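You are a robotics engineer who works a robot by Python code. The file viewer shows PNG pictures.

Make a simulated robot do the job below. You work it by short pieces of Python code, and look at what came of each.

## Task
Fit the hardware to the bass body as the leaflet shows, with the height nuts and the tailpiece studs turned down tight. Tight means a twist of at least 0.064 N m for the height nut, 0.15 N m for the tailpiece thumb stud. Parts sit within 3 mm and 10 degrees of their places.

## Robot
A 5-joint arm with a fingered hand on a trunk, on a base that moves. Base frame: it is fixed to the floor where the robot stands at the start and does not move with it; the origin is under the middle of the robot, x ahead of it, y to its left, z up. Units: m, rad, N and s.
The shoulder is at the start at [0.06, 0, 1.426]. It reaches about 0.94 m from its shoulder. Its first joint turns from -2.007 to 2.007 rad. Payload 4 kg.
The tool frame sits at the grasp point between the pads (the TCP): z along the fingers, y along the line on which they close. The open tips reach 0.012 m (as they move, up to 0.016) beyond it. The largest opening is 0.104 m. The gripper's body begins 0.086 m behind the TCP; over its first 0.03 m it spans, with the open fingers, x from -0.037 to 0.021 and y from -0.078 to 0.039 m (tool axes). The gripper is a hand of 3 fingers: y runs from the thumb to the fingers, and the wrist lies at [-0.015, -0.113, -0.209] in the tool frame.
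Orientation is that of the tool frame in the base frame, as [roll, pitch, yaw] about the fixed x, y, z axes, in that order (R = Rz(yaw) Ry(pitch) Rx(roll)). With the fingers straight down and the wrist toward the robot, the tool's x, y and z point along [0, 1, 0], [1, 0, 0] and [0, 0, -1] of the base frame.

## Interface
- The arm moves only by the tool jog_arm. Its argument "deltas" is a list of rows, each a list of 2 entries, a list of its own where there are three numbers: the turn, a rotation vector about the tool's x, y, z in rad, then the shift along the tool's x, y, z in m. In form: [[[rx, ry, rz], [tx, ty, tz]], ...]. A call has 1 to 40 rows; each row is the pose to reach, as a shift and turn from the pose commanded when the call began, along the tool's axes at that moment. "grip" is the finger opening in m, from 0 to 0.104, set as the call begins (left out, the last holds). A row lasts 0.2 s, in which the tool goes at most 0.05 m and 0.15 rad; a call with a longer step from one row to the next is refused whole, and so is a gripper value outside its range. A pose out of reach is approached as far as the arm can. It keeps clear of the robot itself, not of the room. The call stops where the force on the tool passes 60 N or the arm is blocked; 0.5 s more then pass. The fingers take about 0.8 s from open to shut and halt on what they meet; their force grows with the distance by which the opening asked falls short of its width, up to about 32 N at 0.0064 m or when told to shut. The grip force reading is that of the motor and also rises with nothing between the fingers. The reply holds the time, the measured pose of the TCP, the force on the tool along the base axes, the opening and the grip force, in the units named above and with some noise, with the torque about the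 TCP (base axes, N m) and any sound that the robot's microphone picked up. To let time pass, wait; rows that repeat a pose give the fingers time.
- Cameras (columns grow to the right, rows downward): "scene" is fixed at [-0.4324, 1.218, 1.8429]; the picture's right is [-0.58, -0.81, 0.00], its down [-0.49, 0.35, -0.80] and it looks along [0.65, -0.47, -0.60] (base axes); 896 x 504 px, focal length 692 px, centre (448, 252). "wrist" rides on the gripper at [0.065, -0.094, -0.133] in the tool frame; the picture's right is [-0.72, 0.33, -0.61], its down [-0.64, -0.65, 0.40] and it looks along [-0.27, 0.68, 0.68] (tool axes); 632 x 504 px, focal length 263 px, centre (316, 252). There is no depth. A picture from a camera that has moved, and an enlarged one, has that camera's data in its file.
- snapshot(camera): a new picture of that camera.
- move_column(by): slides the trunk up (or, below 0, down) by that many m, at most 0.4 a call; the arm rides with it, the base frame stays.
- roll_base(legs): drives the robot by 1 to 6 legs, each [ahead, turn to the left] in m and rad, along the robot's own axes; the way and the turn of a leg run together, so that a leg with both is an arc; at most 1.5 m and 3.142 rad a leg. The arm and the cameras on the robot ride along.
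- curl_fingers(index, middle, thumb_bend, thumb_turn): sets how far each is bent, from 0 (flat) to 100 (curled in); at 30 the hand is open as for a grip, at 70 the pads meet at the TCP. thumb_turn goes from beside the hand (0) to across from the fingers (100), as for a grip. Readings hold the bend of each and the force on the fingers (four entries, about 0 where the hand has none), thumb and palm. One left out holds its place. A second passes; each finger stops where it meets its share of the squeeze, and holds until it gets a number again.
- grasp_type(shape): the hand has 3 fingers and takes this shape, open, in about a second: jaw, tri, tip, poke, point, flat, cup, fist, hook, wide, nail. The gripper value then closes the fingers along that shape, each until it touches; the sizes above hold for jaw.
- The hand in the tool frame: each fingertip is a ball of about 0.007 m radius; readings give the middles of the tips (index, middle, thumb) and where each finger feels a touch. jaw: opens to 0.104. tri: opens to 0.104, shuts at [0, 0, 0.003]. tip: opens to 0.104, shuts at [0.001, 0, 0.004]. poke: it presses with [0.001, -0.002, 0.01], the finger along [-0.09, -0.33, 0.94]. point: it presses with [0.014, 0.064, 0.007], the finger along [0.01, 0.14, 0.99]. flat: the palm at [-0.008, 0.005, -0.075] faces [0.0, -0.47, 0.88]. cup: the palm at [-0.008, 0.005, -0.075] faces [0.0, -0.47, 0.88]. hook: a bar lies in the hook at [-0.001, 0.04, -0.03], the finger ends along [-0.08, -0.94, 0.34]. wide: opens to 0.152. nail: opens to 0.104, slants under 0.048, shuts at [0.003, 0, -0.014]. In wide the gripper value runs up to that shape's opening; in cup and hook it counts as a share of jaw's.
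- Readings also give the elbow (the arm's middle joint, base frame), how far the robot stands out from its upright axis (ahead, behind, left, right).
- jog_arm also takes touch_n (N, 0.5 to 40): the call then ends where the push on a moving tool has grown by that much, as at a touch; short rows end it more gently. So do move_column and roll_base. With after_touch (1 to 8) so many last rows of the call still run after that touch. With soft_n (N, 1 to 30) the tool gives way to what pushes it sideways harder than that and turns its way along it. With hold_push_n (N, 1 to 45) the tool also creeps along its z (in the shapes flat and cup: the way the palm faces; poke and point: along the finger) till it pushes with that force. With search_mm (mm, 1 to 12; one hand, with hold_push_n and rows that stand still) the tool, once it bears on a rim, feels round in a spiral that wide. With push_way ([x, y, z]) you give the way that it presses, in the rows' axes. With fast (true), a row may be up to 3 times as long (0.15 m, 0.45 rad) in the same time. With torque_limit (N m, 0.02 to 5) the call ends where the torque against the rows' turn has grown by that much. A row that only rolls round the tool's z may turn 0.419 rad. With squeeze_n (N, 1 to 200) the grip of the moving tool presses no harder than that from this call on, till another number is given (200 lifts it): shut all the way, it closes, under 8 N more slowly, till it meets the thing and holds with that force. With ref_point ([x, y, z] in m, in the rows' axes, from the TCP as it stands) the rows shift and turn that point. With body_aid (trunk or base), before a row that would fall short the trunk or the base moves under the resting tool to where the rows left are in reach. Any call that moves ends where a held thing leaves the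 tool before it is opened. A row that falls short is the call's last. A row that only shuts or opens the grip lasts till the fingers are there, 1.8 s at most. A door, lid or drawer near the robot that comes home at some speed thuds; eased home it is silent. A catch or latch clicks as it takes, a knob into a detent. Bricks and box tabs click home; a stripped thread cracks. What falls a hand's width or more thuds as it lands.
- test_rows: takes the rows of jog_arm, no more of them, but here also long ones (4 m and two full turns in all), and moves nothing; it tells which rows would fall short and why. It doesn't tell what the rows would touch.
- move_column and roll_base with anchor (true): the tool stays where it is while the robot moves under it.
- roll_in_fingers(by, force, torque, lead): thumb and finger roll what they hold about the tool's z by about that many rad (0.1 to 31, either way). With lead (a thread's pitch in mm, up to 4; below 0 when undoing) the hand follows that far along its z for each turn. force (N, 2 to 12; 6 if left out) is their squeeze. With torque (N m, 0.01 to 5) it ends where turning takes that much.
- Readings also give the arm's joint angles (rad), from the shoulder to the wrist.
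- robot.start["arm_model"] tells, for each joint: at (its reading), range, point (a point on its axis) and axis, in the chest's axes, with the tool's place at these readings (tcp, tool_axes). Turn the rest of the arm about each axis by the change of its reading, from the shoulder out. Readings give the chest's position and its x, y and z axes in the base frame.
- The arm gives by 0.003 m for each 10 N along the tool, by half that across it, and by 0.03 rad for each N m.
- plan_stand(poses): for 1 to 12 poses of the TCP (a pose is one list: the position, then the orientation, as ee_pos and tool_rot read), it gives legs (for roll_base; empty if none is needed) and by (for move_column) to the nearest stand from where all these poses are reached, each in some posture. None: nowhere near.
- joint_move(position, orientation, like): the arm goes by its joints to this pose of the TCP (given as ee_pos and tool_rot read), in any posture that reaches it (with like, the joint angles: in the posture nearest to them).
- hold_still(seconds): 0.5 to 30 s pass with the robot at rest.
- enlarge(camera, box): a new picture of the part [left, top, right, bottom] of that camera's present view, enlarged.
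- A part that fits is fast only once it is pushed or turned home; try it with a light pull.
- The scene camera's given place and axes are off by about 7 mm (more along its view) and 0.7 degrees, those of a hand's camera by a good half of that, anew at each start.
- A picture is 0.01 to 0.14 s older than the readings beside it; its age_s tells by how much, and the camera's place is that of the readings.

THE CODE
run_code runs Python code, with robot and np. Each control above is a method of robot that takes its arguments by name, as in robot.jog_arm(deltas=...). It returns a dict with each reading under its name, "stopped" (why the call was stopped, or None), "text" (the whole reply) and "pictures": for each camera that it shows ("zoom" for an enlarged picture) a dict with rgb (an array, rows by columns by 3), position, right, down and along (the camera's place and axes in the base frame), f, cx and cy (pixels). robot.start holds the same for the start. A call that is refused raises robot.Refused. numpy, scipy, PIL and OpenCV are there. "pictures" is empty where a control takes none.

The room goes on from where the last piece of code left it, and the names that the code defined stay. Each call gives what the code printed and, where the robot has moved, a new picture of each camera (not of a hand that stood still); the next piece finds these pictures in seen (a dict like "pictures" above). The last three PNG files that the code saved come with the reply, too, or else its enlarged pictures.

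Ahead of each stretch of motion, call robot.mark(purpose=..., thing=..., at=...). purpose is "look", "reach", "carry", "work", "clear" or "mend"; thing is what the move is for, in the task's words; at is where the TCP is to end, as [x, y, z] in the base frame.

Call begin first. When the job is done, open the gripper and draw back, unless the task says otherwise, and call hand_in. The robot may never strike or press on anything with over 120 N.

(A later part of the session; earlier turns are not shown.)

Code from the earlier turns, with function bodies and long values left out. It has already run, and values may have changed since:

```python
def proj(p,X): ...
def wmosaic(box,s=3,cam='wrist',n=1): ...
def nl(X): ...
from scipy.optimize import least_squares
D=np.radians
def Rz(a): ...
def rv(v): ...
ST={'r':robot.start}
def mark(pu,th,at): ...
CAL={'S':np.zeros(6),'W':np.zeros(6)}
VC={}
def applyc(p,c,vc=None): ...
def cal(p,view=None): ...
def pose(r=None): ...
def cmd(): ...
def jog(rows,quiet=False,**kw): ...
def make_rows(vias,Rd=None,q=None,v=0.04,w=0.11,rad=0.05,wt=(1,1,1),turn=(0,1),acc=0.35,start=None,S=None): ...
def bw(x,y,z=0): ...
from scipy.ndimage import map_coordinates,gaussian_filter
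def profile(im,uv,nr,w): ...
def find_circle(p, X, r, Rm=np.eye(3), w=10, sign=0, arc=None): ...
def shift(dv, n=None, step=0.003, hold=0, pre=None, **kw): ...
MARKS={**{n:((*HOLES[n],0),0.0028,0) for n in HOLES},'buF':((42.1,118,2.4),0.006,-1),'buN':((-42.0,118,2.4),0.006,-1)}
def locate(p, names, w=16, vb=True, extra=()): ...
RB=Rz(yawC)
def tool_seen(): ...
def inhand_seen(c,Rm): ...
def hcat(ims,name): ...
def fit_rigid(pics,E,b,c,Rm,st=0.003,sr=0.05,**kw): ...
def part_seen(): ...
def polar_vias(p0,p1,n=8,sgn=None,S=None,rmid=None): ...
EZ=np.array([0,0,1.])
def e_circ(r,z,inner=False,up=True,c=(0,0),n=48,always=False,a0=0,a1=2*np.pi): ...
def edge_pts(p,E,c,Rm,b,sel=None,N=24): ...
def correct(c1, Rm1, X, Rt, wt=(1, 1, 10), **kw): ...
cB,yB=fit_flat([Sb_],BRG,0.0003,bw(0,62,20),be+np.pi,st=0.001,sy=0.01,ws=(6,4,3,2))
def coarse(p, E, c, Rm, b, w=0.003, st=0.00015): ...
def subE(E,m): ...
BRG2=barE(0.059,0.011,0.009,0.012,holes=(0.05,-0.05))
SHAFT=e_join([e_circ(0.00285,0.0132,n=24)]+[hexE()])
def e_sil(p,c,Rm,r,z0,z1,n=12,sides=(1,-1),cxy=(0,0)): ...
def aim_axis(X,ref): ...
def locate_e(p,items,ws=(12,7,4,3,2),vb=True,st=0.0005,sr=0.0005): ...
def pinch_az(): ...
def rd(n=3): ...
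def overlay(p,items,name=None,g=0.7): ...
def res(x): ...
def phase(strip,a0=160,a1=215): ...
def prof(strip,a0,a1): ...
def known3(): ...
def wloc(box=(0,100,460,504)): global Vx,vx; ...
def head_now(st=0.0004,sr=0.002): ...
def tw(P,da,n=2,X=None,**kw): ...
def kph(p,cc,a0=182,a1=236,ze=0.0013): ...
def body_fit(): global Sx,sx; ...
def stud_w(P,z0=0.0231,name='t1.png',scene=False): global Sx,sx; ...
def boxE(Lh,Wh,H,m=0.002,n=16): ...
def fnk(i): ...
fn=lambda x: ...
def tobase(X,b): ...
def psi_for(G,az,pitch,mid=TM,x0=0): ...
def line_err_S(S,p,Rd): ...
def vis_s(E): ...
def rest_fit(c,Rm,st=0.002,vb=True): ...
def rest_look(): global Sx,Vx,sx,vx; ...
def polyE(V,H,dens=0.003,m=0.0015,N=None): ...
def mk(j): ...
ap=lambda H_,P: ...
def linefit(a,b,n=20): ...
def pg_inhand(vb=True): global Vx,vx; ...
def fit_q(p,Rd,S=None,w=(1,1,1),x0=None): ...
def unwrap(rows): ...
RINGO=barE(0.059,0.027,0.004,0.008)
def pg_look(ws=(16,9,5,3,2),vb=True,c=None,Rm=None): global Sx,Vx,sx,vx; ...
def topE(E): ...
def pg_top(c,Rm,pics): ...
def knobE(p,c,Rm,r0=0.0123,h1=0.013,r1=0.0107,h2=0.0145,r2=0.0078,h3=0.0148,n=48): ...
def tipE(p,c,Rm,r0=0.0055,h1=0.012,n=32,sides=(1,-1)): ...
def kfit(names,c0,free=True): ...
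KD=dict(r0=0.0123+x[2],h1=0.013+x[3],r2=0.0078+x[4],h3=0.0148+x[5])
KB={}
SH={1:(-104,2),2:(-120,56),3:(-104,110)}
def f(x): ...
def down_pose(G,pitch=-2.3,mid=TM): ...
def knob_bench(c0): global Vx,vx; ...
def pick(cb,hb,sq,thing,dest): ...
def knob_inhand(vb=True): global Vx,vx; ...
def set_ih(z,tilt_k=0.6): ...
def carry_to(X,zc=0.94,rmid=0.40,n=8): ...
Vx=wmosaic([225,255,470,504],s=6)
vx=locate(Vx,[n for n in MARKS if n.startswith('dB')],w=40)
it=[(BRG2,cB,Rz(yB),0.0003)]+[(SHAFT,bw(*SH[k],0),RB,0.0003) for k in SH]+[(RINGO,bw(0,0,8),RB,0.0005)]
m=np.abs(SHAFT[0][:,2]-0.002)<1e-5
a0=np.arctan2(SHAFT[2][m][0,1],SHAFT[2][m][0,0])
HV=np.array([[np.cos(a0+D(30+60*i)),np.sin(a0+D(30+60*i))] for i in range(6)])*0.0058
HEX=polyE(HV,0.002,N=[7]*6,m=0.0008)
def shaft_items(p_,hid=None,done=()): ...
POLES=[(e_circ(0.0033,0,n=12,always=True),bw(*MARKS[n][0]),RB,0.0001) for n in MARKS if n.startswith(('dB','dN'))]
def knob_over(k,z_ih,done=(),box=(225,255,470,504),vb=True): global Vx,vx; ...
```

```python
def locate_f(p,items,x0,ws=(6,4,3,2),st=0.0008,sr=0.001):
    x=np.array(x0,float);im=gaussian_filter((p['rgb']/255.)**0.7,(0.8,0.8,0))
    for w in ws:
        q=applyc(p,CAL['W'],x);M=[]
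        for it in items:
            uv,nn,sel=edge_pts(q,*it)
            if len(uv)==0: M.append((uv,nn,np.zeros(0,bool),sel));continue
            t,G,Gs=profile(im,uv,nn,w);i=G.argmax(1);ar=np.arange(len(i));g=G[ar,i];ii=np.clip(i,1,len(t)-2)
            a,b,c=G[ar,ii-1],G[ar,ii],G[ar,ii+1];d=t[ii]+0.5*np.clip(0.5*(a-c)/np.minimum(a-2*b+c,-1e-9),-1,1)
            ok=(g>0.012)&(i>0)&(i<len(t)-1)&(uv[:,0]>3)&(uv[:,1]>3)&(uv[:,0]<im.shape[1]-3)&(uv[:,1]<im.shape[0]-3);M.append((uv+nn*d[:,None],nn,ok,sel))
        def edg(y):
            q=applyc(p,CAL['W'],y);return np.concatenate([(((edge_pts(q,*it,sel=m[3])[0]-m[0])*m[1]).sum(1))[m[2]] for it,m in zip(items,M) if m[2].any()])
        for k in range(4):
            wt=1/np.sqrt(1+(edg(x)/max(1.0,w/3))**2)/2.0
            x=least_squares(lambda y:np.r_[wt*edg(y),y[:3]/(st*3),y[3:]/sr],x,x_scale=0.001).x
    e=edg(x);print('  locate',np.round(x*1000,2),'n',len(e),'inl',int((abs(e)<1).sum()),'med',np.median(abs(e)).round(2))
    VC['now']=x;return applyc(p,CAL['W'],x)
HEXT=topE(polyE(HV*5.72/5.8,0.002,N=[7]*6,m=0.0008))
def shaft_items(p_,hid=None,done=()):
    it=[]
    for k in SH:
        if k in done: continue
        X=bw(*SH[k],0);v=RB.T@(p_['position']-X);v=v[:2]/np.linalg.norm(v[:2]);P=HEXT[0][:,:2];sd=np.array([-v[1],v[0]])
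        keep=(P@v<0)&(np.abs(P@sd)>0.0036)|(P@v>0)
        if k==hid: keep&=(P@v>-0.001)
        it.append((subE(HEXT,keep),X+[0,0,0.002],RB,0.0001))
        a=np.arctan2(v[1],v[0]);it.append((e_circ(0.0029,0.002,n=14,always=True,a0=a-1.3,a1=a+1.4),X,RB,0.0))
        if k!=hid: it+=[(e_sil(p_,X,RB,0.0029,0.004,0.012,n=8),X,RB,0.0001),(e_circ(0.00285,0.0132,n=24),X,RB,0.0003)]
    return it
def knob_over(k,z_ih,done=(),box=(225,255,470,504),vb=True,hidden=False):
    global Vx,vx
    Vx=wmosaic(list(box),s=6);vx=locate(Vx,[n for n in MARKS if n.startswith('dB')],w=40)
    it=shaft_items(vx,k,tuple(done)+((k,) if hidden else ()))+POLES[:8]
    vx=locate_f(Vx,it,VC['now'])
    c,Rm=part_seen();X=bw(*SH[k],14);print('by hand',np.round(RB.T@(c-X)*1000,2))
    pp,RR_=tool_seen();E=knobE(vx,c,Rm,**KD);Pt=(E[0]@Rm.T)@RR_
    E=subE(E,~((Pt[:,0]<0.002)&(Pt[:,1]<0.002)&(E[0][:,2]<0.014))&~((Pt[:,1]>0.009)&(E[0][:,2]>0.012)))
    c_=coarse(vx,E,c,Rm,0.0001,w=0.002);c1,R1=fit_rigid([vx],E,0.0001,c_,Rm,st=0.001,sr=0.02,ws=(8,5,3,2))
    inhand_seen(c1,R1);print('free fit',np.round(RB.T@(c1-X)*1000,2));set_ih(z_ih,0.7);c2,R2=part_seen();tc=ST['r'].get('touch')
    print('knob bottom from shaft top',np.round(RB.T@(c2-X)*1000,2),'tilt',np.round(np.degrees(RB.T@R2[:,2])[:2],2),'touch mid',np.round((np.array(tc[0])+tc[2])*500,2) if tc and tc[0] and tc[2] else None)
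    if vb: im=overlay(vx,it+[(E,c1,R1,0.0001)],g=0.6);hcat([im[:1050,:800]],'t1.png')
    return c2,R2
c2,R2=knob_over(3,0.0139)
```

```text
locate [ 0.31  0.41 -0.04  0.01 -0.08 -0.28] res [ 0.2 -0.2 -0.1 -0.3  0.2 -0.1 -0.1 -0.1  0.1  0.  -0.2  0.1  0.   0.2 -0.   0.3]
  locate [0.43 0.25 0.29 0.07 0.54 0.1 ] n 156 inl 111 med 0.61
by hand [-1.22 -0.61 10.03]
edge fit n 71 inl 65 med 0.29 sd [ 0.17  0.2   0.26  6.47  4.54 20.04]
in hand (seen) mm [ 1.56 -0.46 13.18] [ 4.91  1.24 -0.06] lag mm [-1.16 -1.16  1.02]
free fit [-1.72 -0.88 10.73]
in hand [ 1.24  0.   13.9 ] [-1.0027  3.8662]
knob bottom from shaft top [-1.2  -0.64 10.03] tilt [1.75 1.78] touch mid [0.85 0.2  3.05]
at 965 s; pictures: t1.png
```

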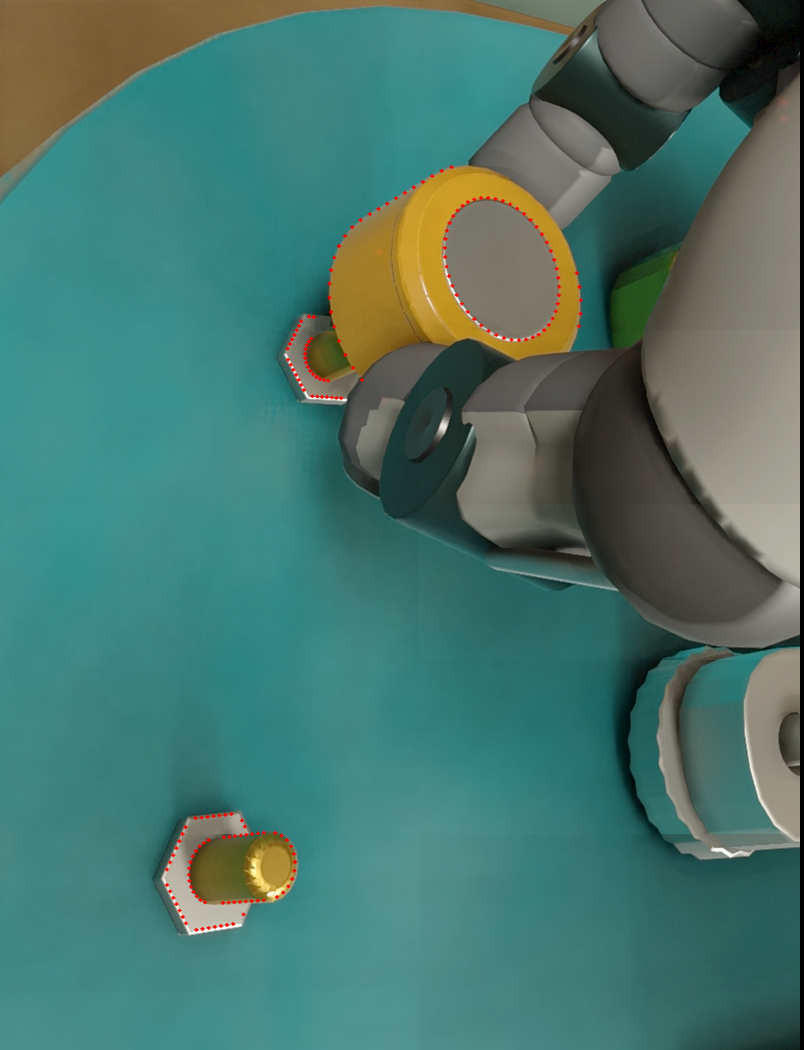

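```python
def upright(Rm,k=1.0):
    a=Rm[:,2];w=np.cross(a,EZ);return rv(w*k)@Rm
r=correct(c2,R2,bw(*SH[3],16),upright(R2,0.6),wt=(1,1,0.01))
c2,R2=knob_over(3,0.0139,hidden=True)
```

```text
move mm [ 0.95  0.38 -8.04] resid deg [0.   0.   0.37]
t 965.9 p [0.2327 1.1287 0.8923] yawY 73.38 z [0.0244 0.0434] F [0.1, -0.2, -0.1] T [0.02, 0.0, 0.0] gap 0.0187 gf 10.3 ff [8.8, 0.1, 0.0, 0.0, 9.0, 0.0] | touch: [[-0.0002, 0.0121, 0.0036], -, [0.0009, -0.0122, 0.0031]] / stops so far: 1, the hardest at 80 N
  locate [ 1.13 -0.16 -0.65 -0.01  0.11 -0.43] res [ 0.  -0.2  0.1 -0.   0.  -0.4  0.1  0.1 -0.1 -0.1 -0.1  0.3 -0.1  0.  -0.   0.5]
  locate [ 2.11 -0.16 -1.58  0.02 -0.07 -0.19] n 88 inl 62 med 0.5
by hand [1.3  0.03 0.2 ]
edge fit n 71 inl 64 med 0.36 sd [ 0.18  0.21  0.26  6.45  4.51 20.01]
in hand (seen) mm [ 1.55 -0.43 13.21] [ 4.91  1.23 -0.05] lag mm [ 0.16 -1.11 -0.78]
free fit [ 0.79 -0.2   0.86]
in hand [ 1.25  0.01 13.9 ] [-1.0693  4.2604]
knob bottom from shaft top [1.3  0.04 0.2 ] tilt [1.08 1.1 ] touch mid [ 0.35 -0.05  3.35]
at 966 s; pictures: scene, wrist, t1.png
```

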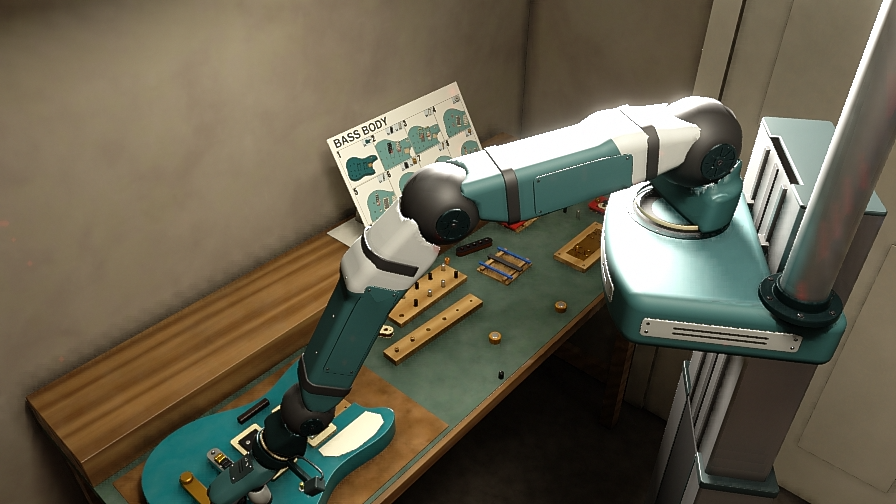

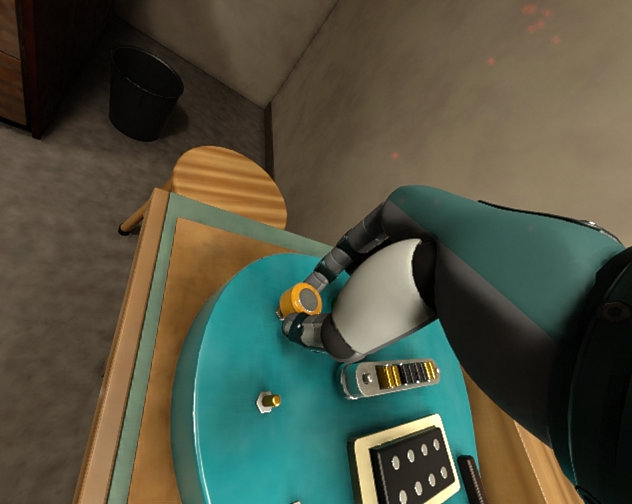

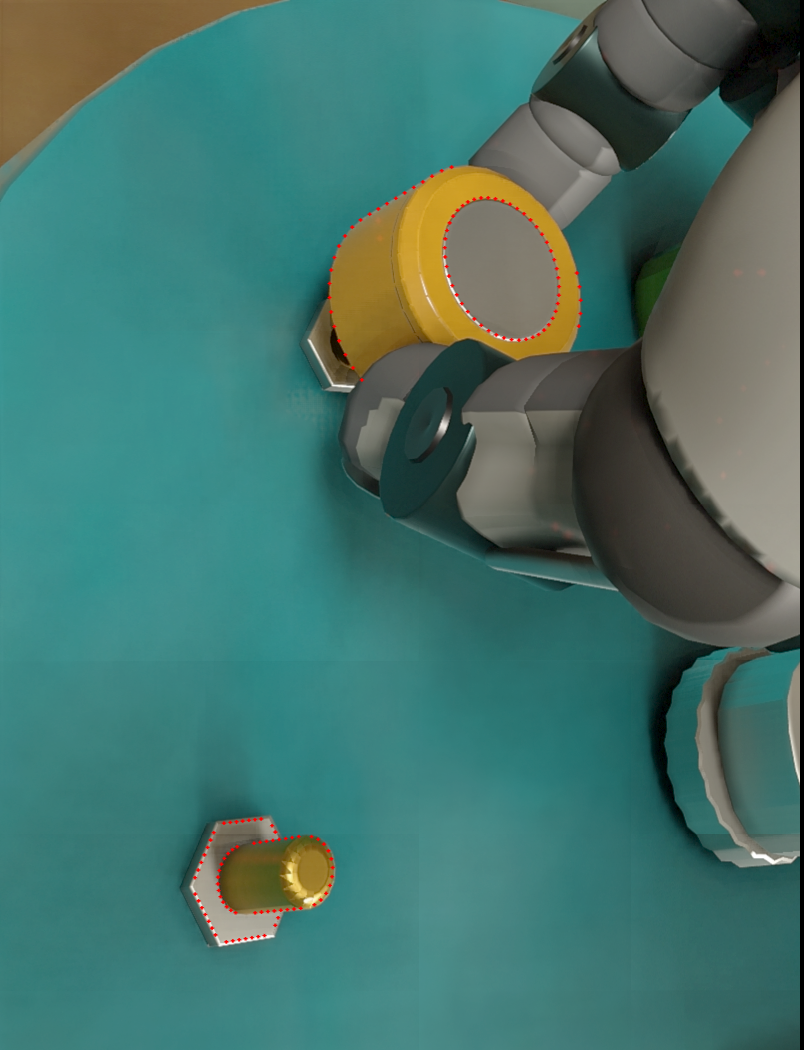

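```python
def locate_j(p,names,itemfn,ws=(6,4,3,2),st=0.0012,sr=0.002):
    c=cal(p);O=[]
    for n in names:
        X=bw(*MARKS[n][0]);o=find_circle(c,X,MARKS[n][1],w=40,sign=MARKS[n][2])
        if o is not None and o[2]>0.2: O.append((X,o[0]))
    pts=lambda q: np.concatenate([proj(q,X)-uv for X,uv in O]) if O else np.zeros(0)
    x=least_squares(lambda y:np.r_[pts(applyc(p,CAL['W'],y))/0.8,y[:3]/0.0008,y[3:]/0.001],np.zeros(6),x_scale=0.001,loss='cauchy',f_scale=2).x
    im=gaussian_filter((p['rgb']/255.)**0.7,(0.8,0.8,0));items=itemfn(applyc(p,CAL['W'],x))
    for w in ws:
        q=applyc(p,CAL['W'],x);M=[]
        for it in items:
            uv,nn,sel=edge_pts(q,*it)
            if len(uv)==0: M.append((uv,nn,np.zeros(0,bool),sel));continue
            t,G,Gs=profile(im,uv,nn,w);i=G.argmax(1);ar=np.arange(len(i));g=G[ar,i];ii=np.clip(i,1,len(t)-2)
            a,b,c=G[ar,ii-1],G[ar,ii],G[ar,ii+1];d=t[ii]+0.5*np.clip(0.5*(a-c)/np.minimum(a-2*b+c,-1e-9),-1,1)
            ok=(g>0.012)&(i>0)&(i<len(t)-1)&(uv[:,0]>3)&(uv[:,1]>3)&(uv[:,0]<im.shape[1]-3)&(uv[:,1]<im.shape[0]-3);M.append((uv+nn*d[:,None],nn,ok,sel))
        def edg(y):
            q=applyc(p,CAL['W'],y);return np.concatenate([(((edge_pts(q,*it,sel=m[3])[0]-m[0])*m[1]).sum(1))[m[2]] for it,m in zip(items,M) if m[2].any()])
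        for k in range(4):
            wt=1/np.sqrt(1+(edg(x)/max(1.0,w/3))**2)/2.5;wp=1/np.sqrt(1+(pts(applyc(p,CAL['W'],x))/2)**2)/1.0
            x=least_squares(lambda y:np.r_[wt*edg(y),wp*pts(applyc(p,CAL['W'],y)),y[:3]/st,y[3:]/sr],x,x_scale=0.001).x
    e=edg(x);print('  locate',np.round(x*1000,2),'n',len(e),'inl',int((abs(e)<1).sum()),'med',np.median(abs(e)).round(2),'marks',len(O),np.abs(pts(applyc(p,CAL['W'],x))).max().round(1) if O else '')
    VC['now']=x;return applyc(p,CAL['W'],x),items
def shaft_items(p_,hid=None,done=(),depth=0):
    it=[]
    for k in SH:
        if k in done: continue
        X=bw(*SH[k],0);v=RB.T@(p_['position']-X);v=v[:2]/np.linalg.norm(v[:2]);P=HEXT[0][:,:2];sd=np.array([-v[1],v[0]])
        keep=(P@v<0)&(np.abs(P@sd)>0.0036)|(P@v>0)
        if k==hid: keep&=(P@v>(-0.001 if depth==0 else 0.002))
        it.append((subE(HEXT,keep),X+[0,0,0.002],RB,0.0001))
        a=np.arctan2(v[1],v[0]);h=1.3 if k!=hid or depth==0 else 0.6;it.append((e_circ(0.0029,0.002,n=14,always=True,a0=a-h,a1=a+h+0.1),X,RB,0.0))
        if k!=hid: it+=[(e_sil(p_,X,RB,0.0029,0.004,0.012,n=8),X,RB,0.0001),(e_circ(0.00285,0.0132,n=24),X,RB,0.0003)]
    return it
def knob_over(k,z_ih,done=(),box=(225,255,470,504),vb=True,depth=0,names=None):
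    global Vx,vx
    Vx=wmosaic(list(box),s=6)
    vx,it=locate_j(Vx,names or [n for n in MARKS if n.startswith('dB')],lambda q:shaft_items(q,k,tuple(done)+((k,) if depth==2 else ()),depth)+[(knobE(q,KS[j],np.eye(3),**KD),KS[j],np.eye(3),0.0001) for j in done if j in KS])
    c,Rm=part_seen();X=bw(*SH[k],14);print('by hand',np.round(RB.T@(c-X)*1000,2))
    pp,RR_=tool_seen();E=knobE(vx,c,Rm,**KD);Pt=(E[0]@Rm.T)@RR_
    E=subE(E,~((Pt[:,0]<0.002)&(Pt[:,1]<0.002)&(E[0][:,2]<0.014))&~((Pt[:,1]>0.009)&(E[0][:,2]>0.012)))
    c_=coarse(vx,E,c,Rm,0.0001,w=0.002);c1,R1=fit_rigid([vx],E,0.0001,c_,Rm,st=0.001,sr=0.02,ws=(8,5,3,2))
    inhand_seen(c1,R1);print('free fit',np.round(RB.T@(c1-X)*1000,2));set_ih(z_ih,0.7);c2,R2=part_seen();tc=ST['r'].get('touch')
    print('knob bottom from shaft top',np.round(RB.T@(c2-X)*1000,2),'tilt',np.round(np.degrees(RB.T@R2[:,2])[:2],2),'touch mid',np.round((np.array(tc[0])+tc[2])*500,2) if tc and tc[0] and tc[2] else None)
    if vb: im=overlay(vx,it+[(E,c1,R1,0.0001)],g=0.6);hcat([im[:1100,:900]],'t1.png')
    return c2,R2
KS={}
c2,R2=knob_over(3,0.0139,depth=1)
```

```text
locate [ 1.76 -0.28 -1.16  0.47 -0.18 -0.3 ] n 62 inl 50 med 0.33 marks 8 0.3
by hand [0.97 0.06 0.67]
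edge fit n 68 inl 61 med 0.34 sd [ 0.18  0.21  0.26  6.44  4.47 19.99]
in hand (seen) mm [ 1.54 -0.42 13.22] [ 4.89  1.23 -0.04] lag mm [-0.18 -1.1  -0.31]
free fit [ 0.47 -0.18  1.32]
in hand [ 1.25  0.02 13.9 ] [-1.0732  4.2511]
knob bottom from shaft top [0.97 0.07 0.67] tilt [1.06 1.06] touch mid [ 0.35 -0.05  3.35]
at 966 s; pictures: t1.png
```

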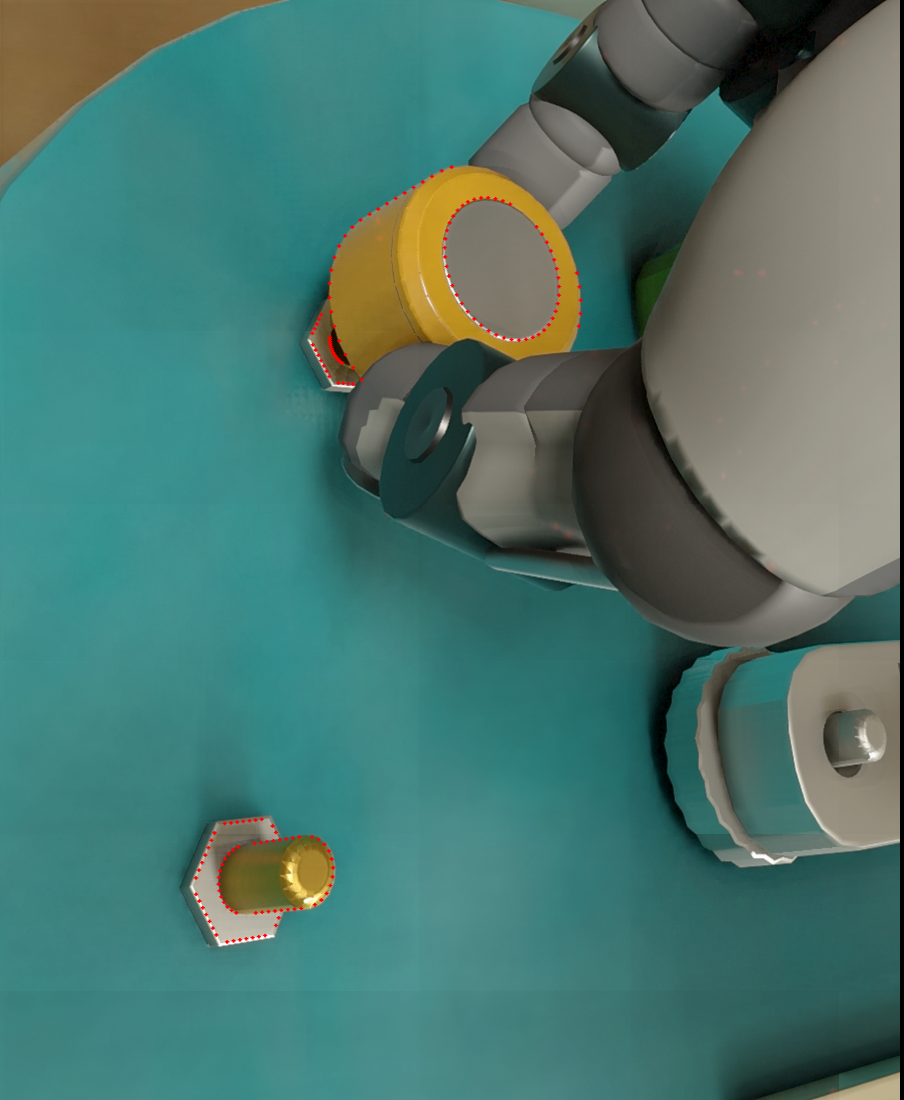

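```python
r=shift([0,0,-0.012],n=10,pre=RB@np.array([-0.0005,0,0]),touch_n=4);print(r['fingertips'],r.get('touch'))
c2,R2=knob_over(3,0.0139,depth=2)
```

```text
t 968.1 p [0.2331 1.1294 0.8817] yawY 73.50 z [0.0244 0.0434] F [0.3, 0.0, -0.2] T [0.0, -0.01, 0.0] gap 0.0187 gf 9.3 ff [8.8, 0.0, 0.1, 0.0, 9.3, 0.0] | touch: [[-0.0004, 0.0123, 0.0039], -, [0.0007, -0.0127, 0.0029]] / stops so far: 1, the hardest at 80 N
[[0.0005, 0.016, 0.0037], [-0.0084, -0.0022, -0.0594], [-0.0001, -0.0187, 0.0016]] [[-0.0004, 0.0123, 0.0039], None, [0.0007, -0.0127, 0.0029]]
  locate [ 1.17 -0.06 -0.48  0.5  -0.07 -2.07] n 38 inl 36 med 0.36 marks 8 0.3
by hand [ 0.34  0.03 -9.92]
edge fit n 70 inl 65 med 0.35 sd [ 0.18  0.2   0.25  6.14  4.58 20.  ]
in hand (seen) mm [ 1.68 -0.92 13.06] [ 4.83  1.43 -0.03] lag mm [-0.23 -0.85  1.58]
free fit [-0.54 -0.57 -9.14]
in hand [ 1.32 -0.38 13.9 ] [-1.2221  4.1922]
knob bottom from shaft top [ 0.07 -0.27 -9.94] tilt [1.17 1.  ] touch mid [ 0.15 -0.2   3.4 ]
at 968 s; pictures: scene, wrist, t1.png
```

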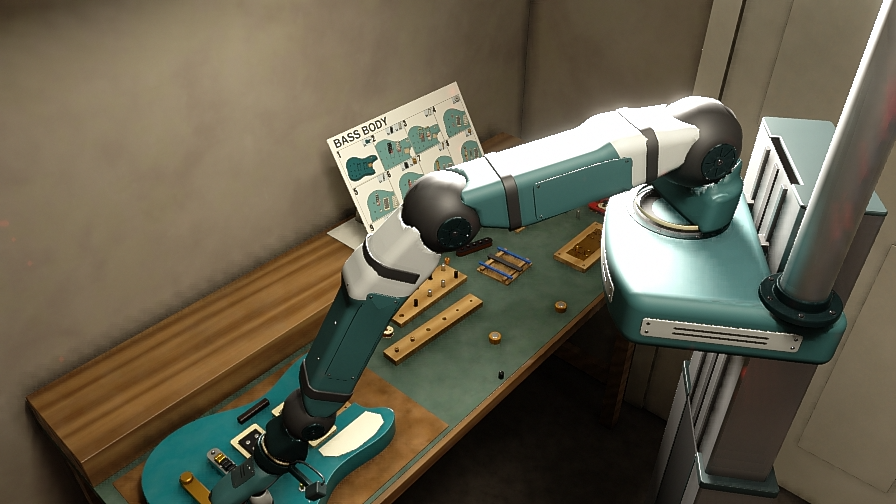

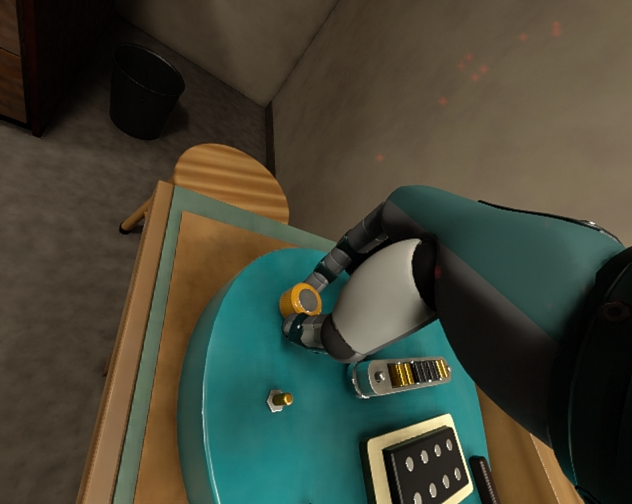

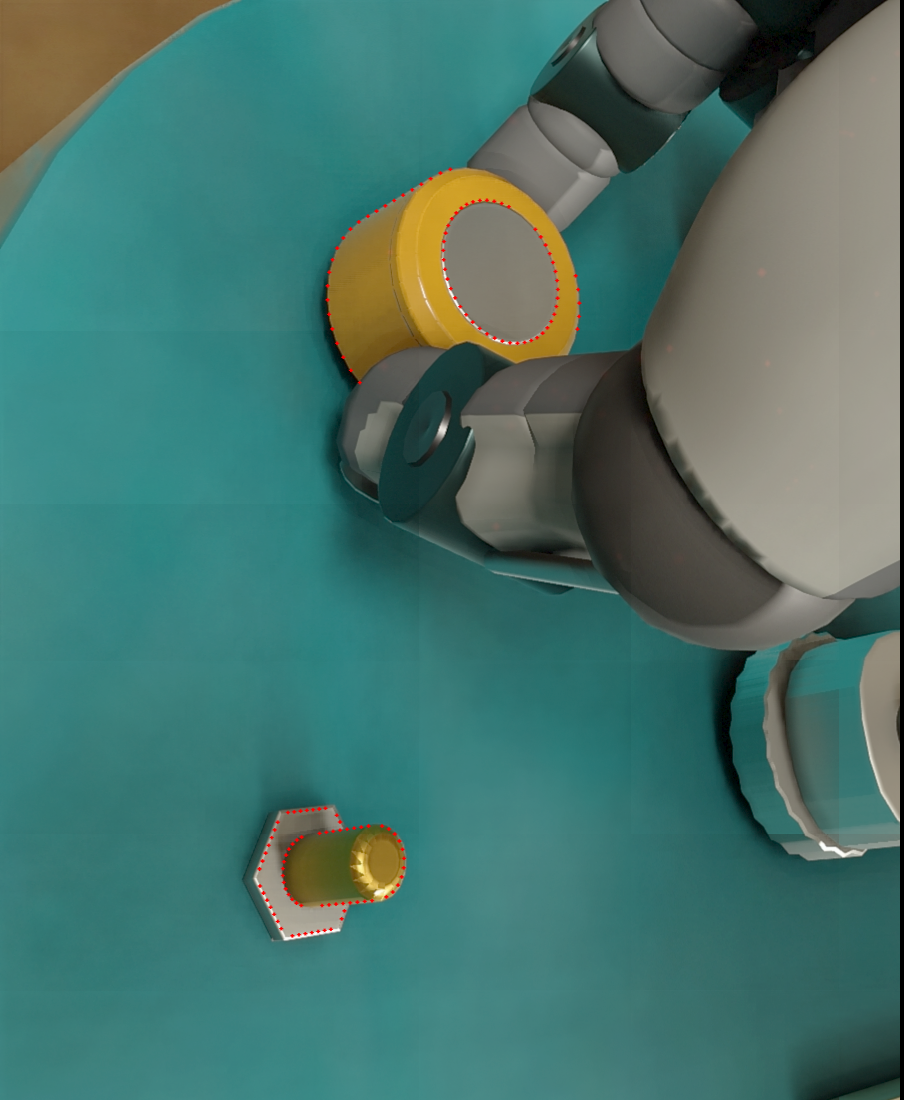

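```python
mark('work','amber knob',bw(*SH[3],16))
p0,Rc=cmd();r=jog([[[0,0,0],[0,0,0]]]*6,hold_push_n=15,push_way=(Rc.T@-EZ).tolist());print(r['fingertips'],r.get('touch'))
c2,R2=knob_over(3,0.0139,depth=2)
```

```text
t 969.5 p [0.2322 1.1289 0.8777] yawY 73.39 z [0.0269 0.0447] F [-1.5, -3.6, 14.8] T [-0.08, 0.04, 0.0] gap 0.0205 gf 9.9 ff [9.1, 0.1, 0.0, 0.0, 15.4, 0.0] | mean force: [-1.57, -1.97, 11.15] / touch: [[-0.0004, 0.0121, 0.0042], -, [0.0013, -0.0141, 0.0038]] / heard: snap / stops so far: 1, the hardest at 80 N
[[0.0008, 0.0155, 0.0043], [-0.0084, -0.0022, -0.0594], [-0.0001, -0.0187, 0.0016]] [[-0.0004, 0.0121, 0.0042], None, [0.0013, -0.0141, 0.0038]]
  locate [ 0.96  0.16 -0.3   0.38 -1.95 -1.25] n 51 inl 31 med 0.76 marks 8 2.0
by hand [  0.71   0.12 -14.87]
edge fit n 68 inl 63 med 0.32 sd [ 0.18  0.19  0.24  6.23  4.48 20.13]
in hand (seen) mm [ 1.94 -1.33  9.92] [4.44 1.88 0.02] lag mm [ 0.59 -0.36  7.22]
free fit [ -0.47  -0.52 -10.95]
in hand [ 0.19  1.25 13.9 ] [-1.504   3.9984]
knob bottom from shaft top [  2.52   0.93 -14.77] tilt [1.17 0.43] touch mid [ 0.45 -1.    4.  ]
at 970 s; pictures: scene, wrist, t1.png
```

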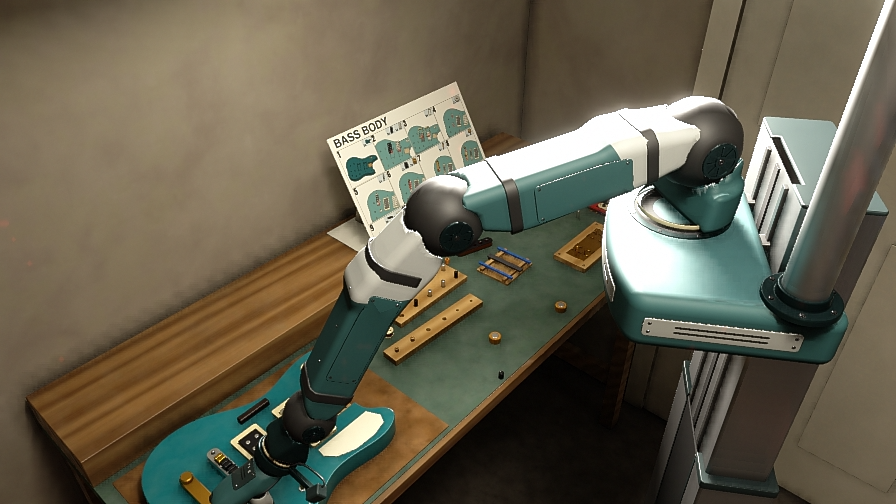

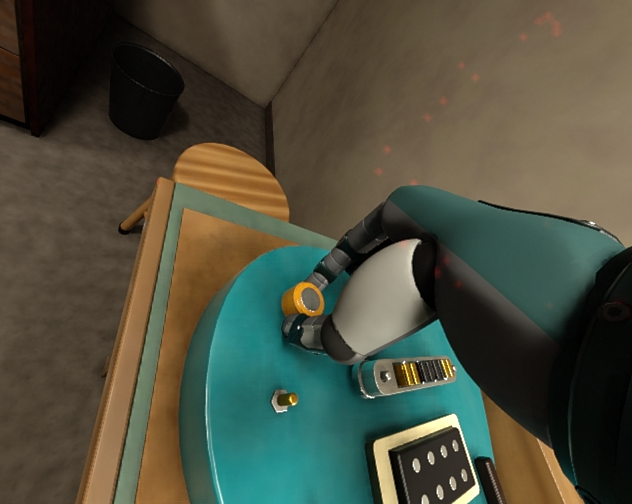

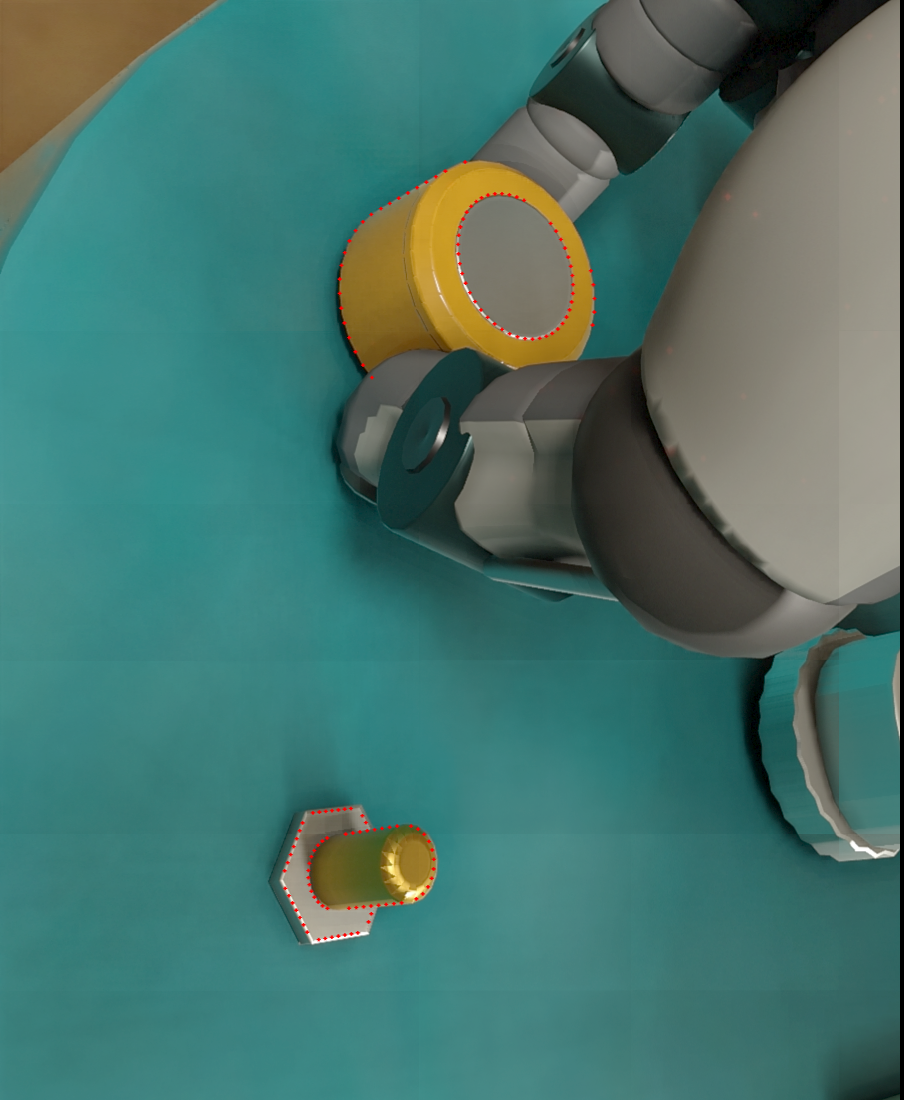

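```python
def light_pull(N=4.0):
    lag=(tool_seen()[0]-cmd()[0])[2];f0=ST['r']['contact_force'][2];k=max(lag,0.004)/max(f0,8)
    r=shift([0,0,lag+N*k*0.9],n=4,hold=3);print('pull',r.get('mean force'),r.get('touch'));return r
r=light_pull()
c2,R2=knob_over(3,0.011,depth=2)
```

```text
t 971.0 p [0.2341 1.128  0.8795] yawY 73.50 z [0.0263 0.0429] F [-1.6, 0.4, -1.4] T [-0.01, 0.01, 0.02] gap 0.0202 gf 10.2 ff [8.7, 0.1, 0.0, 0.0, 8.8, 0.1] | mean force: [-0.43, 0.14, -0.53] / touch: [[-0.0002, 0.0124, 0.004], -, [0.0007, -0.0131, 0.0036]] / stops so far: 1, the hardest at 80 N
pull [-0.43, 0.14, -0.53] [[-0.0002, 0.0124, 0.004], None, [0.0007, -0.0131, 0.0036]]
  locate [ 0.61  0.19  0.26  0.3  -1.13 -2.97] n 46 inl 35 med 0.49 marks 8 1.3
by hand [  2.29   0.55 -12.92]
edge fit n 72 inl 65 med 0.31 sd [ 0.17  0.18  0.24  5.87  4.44 20.01]
in hand (seen) mm [ 1.99 -1.02 11.87] [ 4.34  1.78 -0.07] lag mm [ 0.38 -0.69  0.1 ]
free fit [ -0.5   -0.53 -11.03]
in hand [ 2.37 -1.58 11.  ] [-1.4562  3.8689]
knob bottom from shaft top [ -1.14  -0.85 -10.19] tilt [1.12 0.55] touch mid [ 0.25 -0.35  3.8 ]
at 971 s; pictures: scene, wrist, t1.png
```

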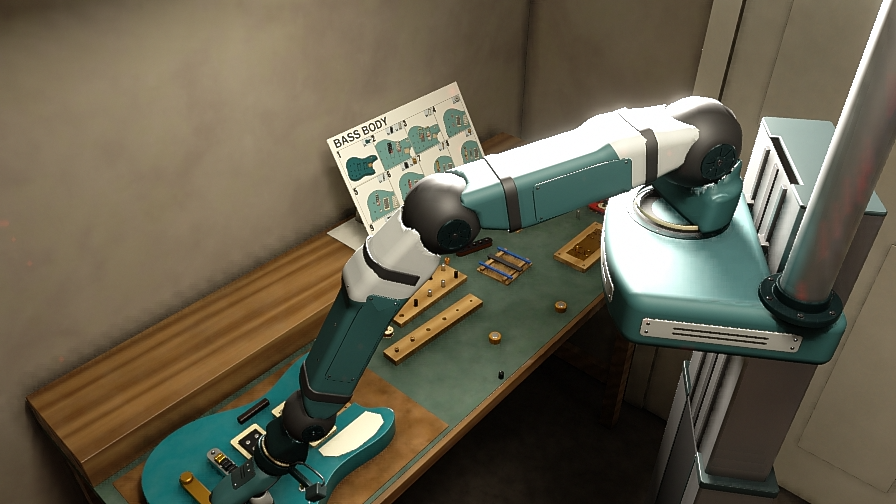

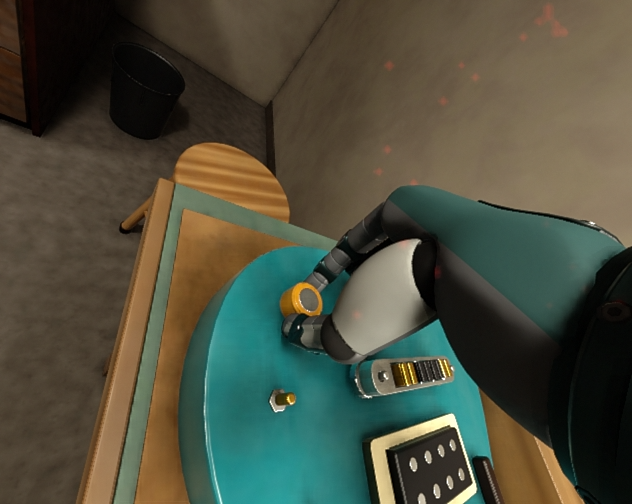

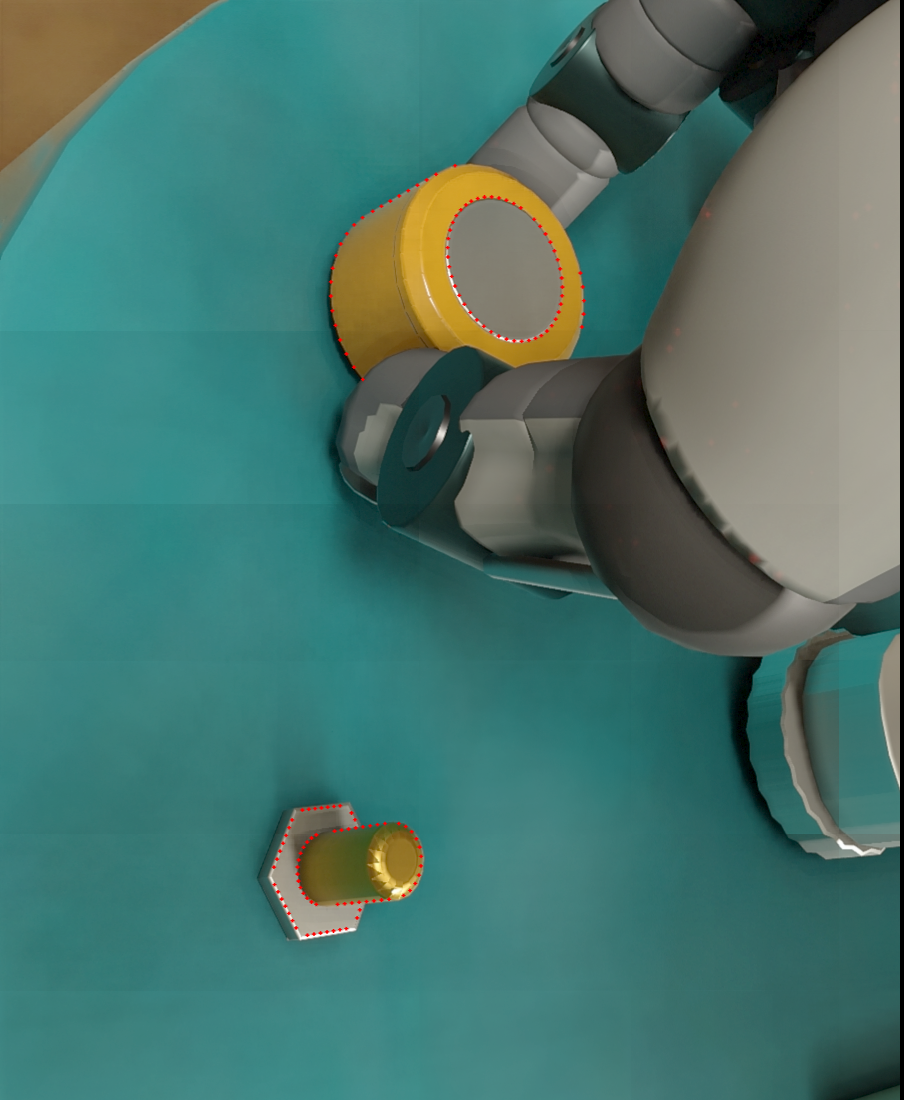

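```python
r=shift([0,0,0.0025],n=1,hold=3);print(r.get('touch'))
c2,R2=knob_over(3,0.0135,depth=2,vb=False)
```

```text
t 971.9 p [0.2336 1.1278 0.8805] yawY 73.50 z [0.0263 0.0429] F [-0.3, 0.3, -4.8] T [0.0, 0.01, 0.02] gap 0.0193 gf 9.7 ff [8.1, 0.0, 0.0, 0.0, 8.4, 0.0] | mean force: [-1.34, 0.23, -4.05] / touch: [[-0.0003, 0.0123, 0.0034], -, [0.0008, -0.0136, 0.0033]] / stops so far: 1, the hardest at 80 N
[[-0.0003, 0.0123, 0.0034], None, [0.0008, -0.0136, 0.0033]]
  locate [ 0.7  -0.35 -0.98  0.1   0.17 -0.82] n 39 inl 37 med 0.36 marks 8 0.5
by hand [-1.36 -0.86 -9.33]
edge fit n 73 inl 68 med 0.32 sd [ 0.16  0.18  0.23  5.87  4.37 20.  ]
in hand (seen) mm [ 2.09 -1.15 12.33] [ 4.38  1.76 -0.04] lag mm [ 0.18 -0.7  -1.54]
free fit [ -0.86  -0.6  -10.64]
in hand [ 1.59 -0.41 13.5 ] [-1.4518  3.8886]
knob bottom from shaft top [  0.    -0.18 -11.76] tilt [1.22 0.6 ] touch mid [ 0.25 -0.65  3.35]
at 972 s; pictures: scene, wrist, 4613_zoom.png, 4614_zoom.png, 4615_zoom.png
```

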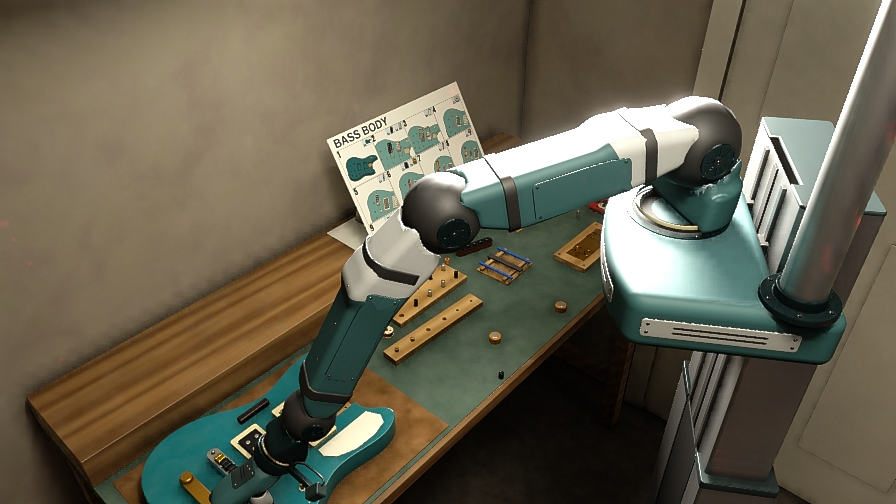

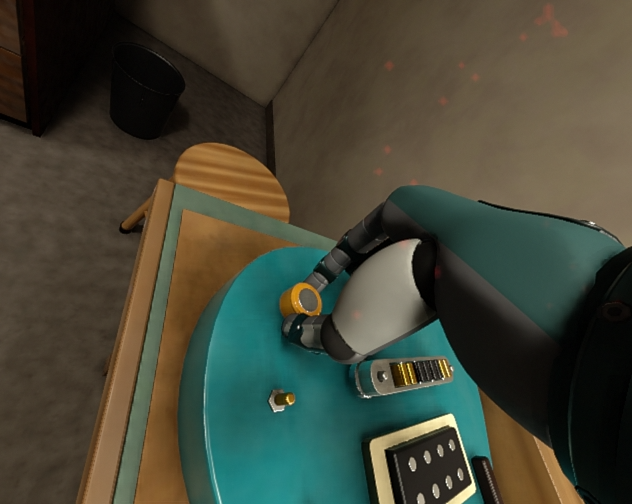

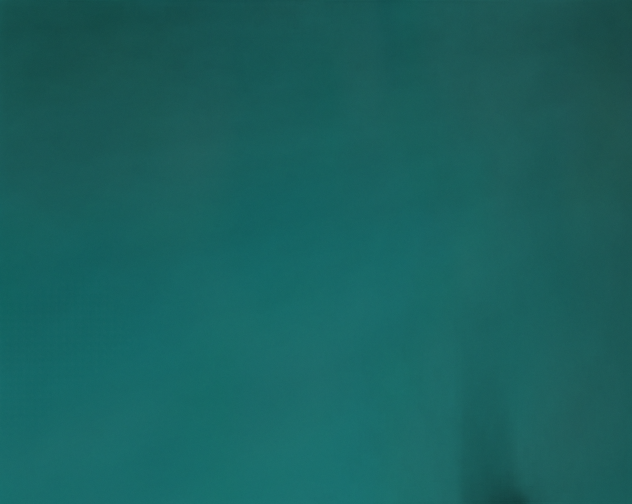

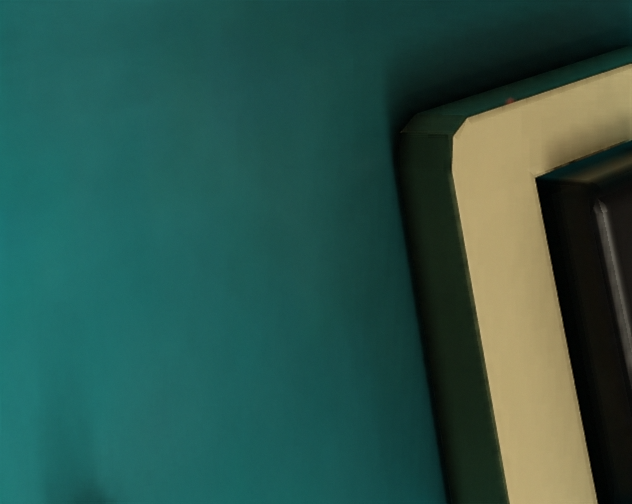

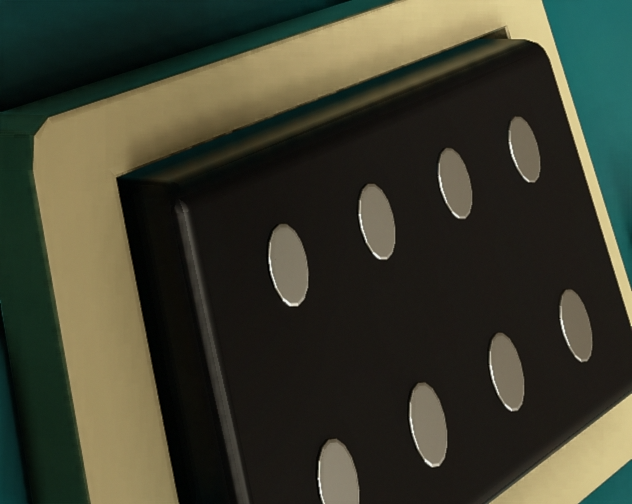

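```python
KS[3]=bw(*SH[3],2.2)
def release_and_reach(thing,nxt,G,grip,open_to,pitch=-2.3,rmid=0.40,h=0.03):
    p0,Rc=cmd();mark('clear',thing,np.r_[p0[:2],p0[2]+0.035])
    r=jog([[[0,0,0],(Rc.T@np.array([0,0,z])).tolist()] for z in(-0.0015,-0.0015,0.004,0.016,0.035)],grip=open_to,squeeze_n=200)
    if r['stopped'] or max(r['finger forces'])>2: return False
    p,q=down_pose(G,pitch);p0,Rc=cmd();zc=max(0.935,p0[2])
    V=polar_vias(np.r_[p0[:2],zc+0.01],np.r_[p[:2],0.915],6,rmid=rmid)+[p+[0,0,h]]
    rows=make_rows(V,q=q,v=0.045,rad=0.03,turn=(0.05,0.85));t=robot.test_rows(deltas=rows)['text'];print(len(rows),t,[np.round(nl(v),2).tolist() for v in V])
    if not t.startswith('every'): return False
    mark('reach',nxt,p);r=jog(rows,grip=grip);return not r['stopped']
if release_and_reach('amber knob','amber knob',KB[2]+[0,0,0.0103],0.034,0.034): cK=knob_bench(KB[2])
```

```text
t 973.4 p [0.2338 1.1285 0.9174] yawY 73.45 z [0.0278 0.0445] F [-0.1, -0.6, 0.2] T [0.0, 0.02, 0.0] gap 0.0360 gf 0.0 ff [0.0, 0.0, 0.0, 0.0, 0.0, 0.1] | stops so far: 1, the hardest at 80 N
22 every row is in reach
fingertips at the last pose, as now bent (base frame): [[0.407, 0.332, 0.86], [0.376, 0.338, 0.911], [0.364, 0.355, 0.859]] [[0.57, 0.85], [0.58, 0.68], [0.56, 0.54], [0.53, 0.43], [0.5, 0.33], [0.46, 0.24], [0.46, 0.24]]
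t 978.2 p [0.3867 0.3429 0.8622] yawY -26.87 z [ 0.0336 -0.0125] F [0.3, -0.4, 0.9] T [0.01, 0.01, -0.03] gap 0.0360 gf 0.1 ff [0.0, 0.0, 0.0, 0.1, 0.1, 0.1] | stops so far: 1, the hardest at 80 N
edge fit n 83 inl 77 med 0.33 sd [0.15 0.22 0.38 0.01]
free [ 0.21 -0.41  0.16]
used [ 0.24 -0.46  0.07]
at 978 s; pictures: scene, wrist, t1.png
```

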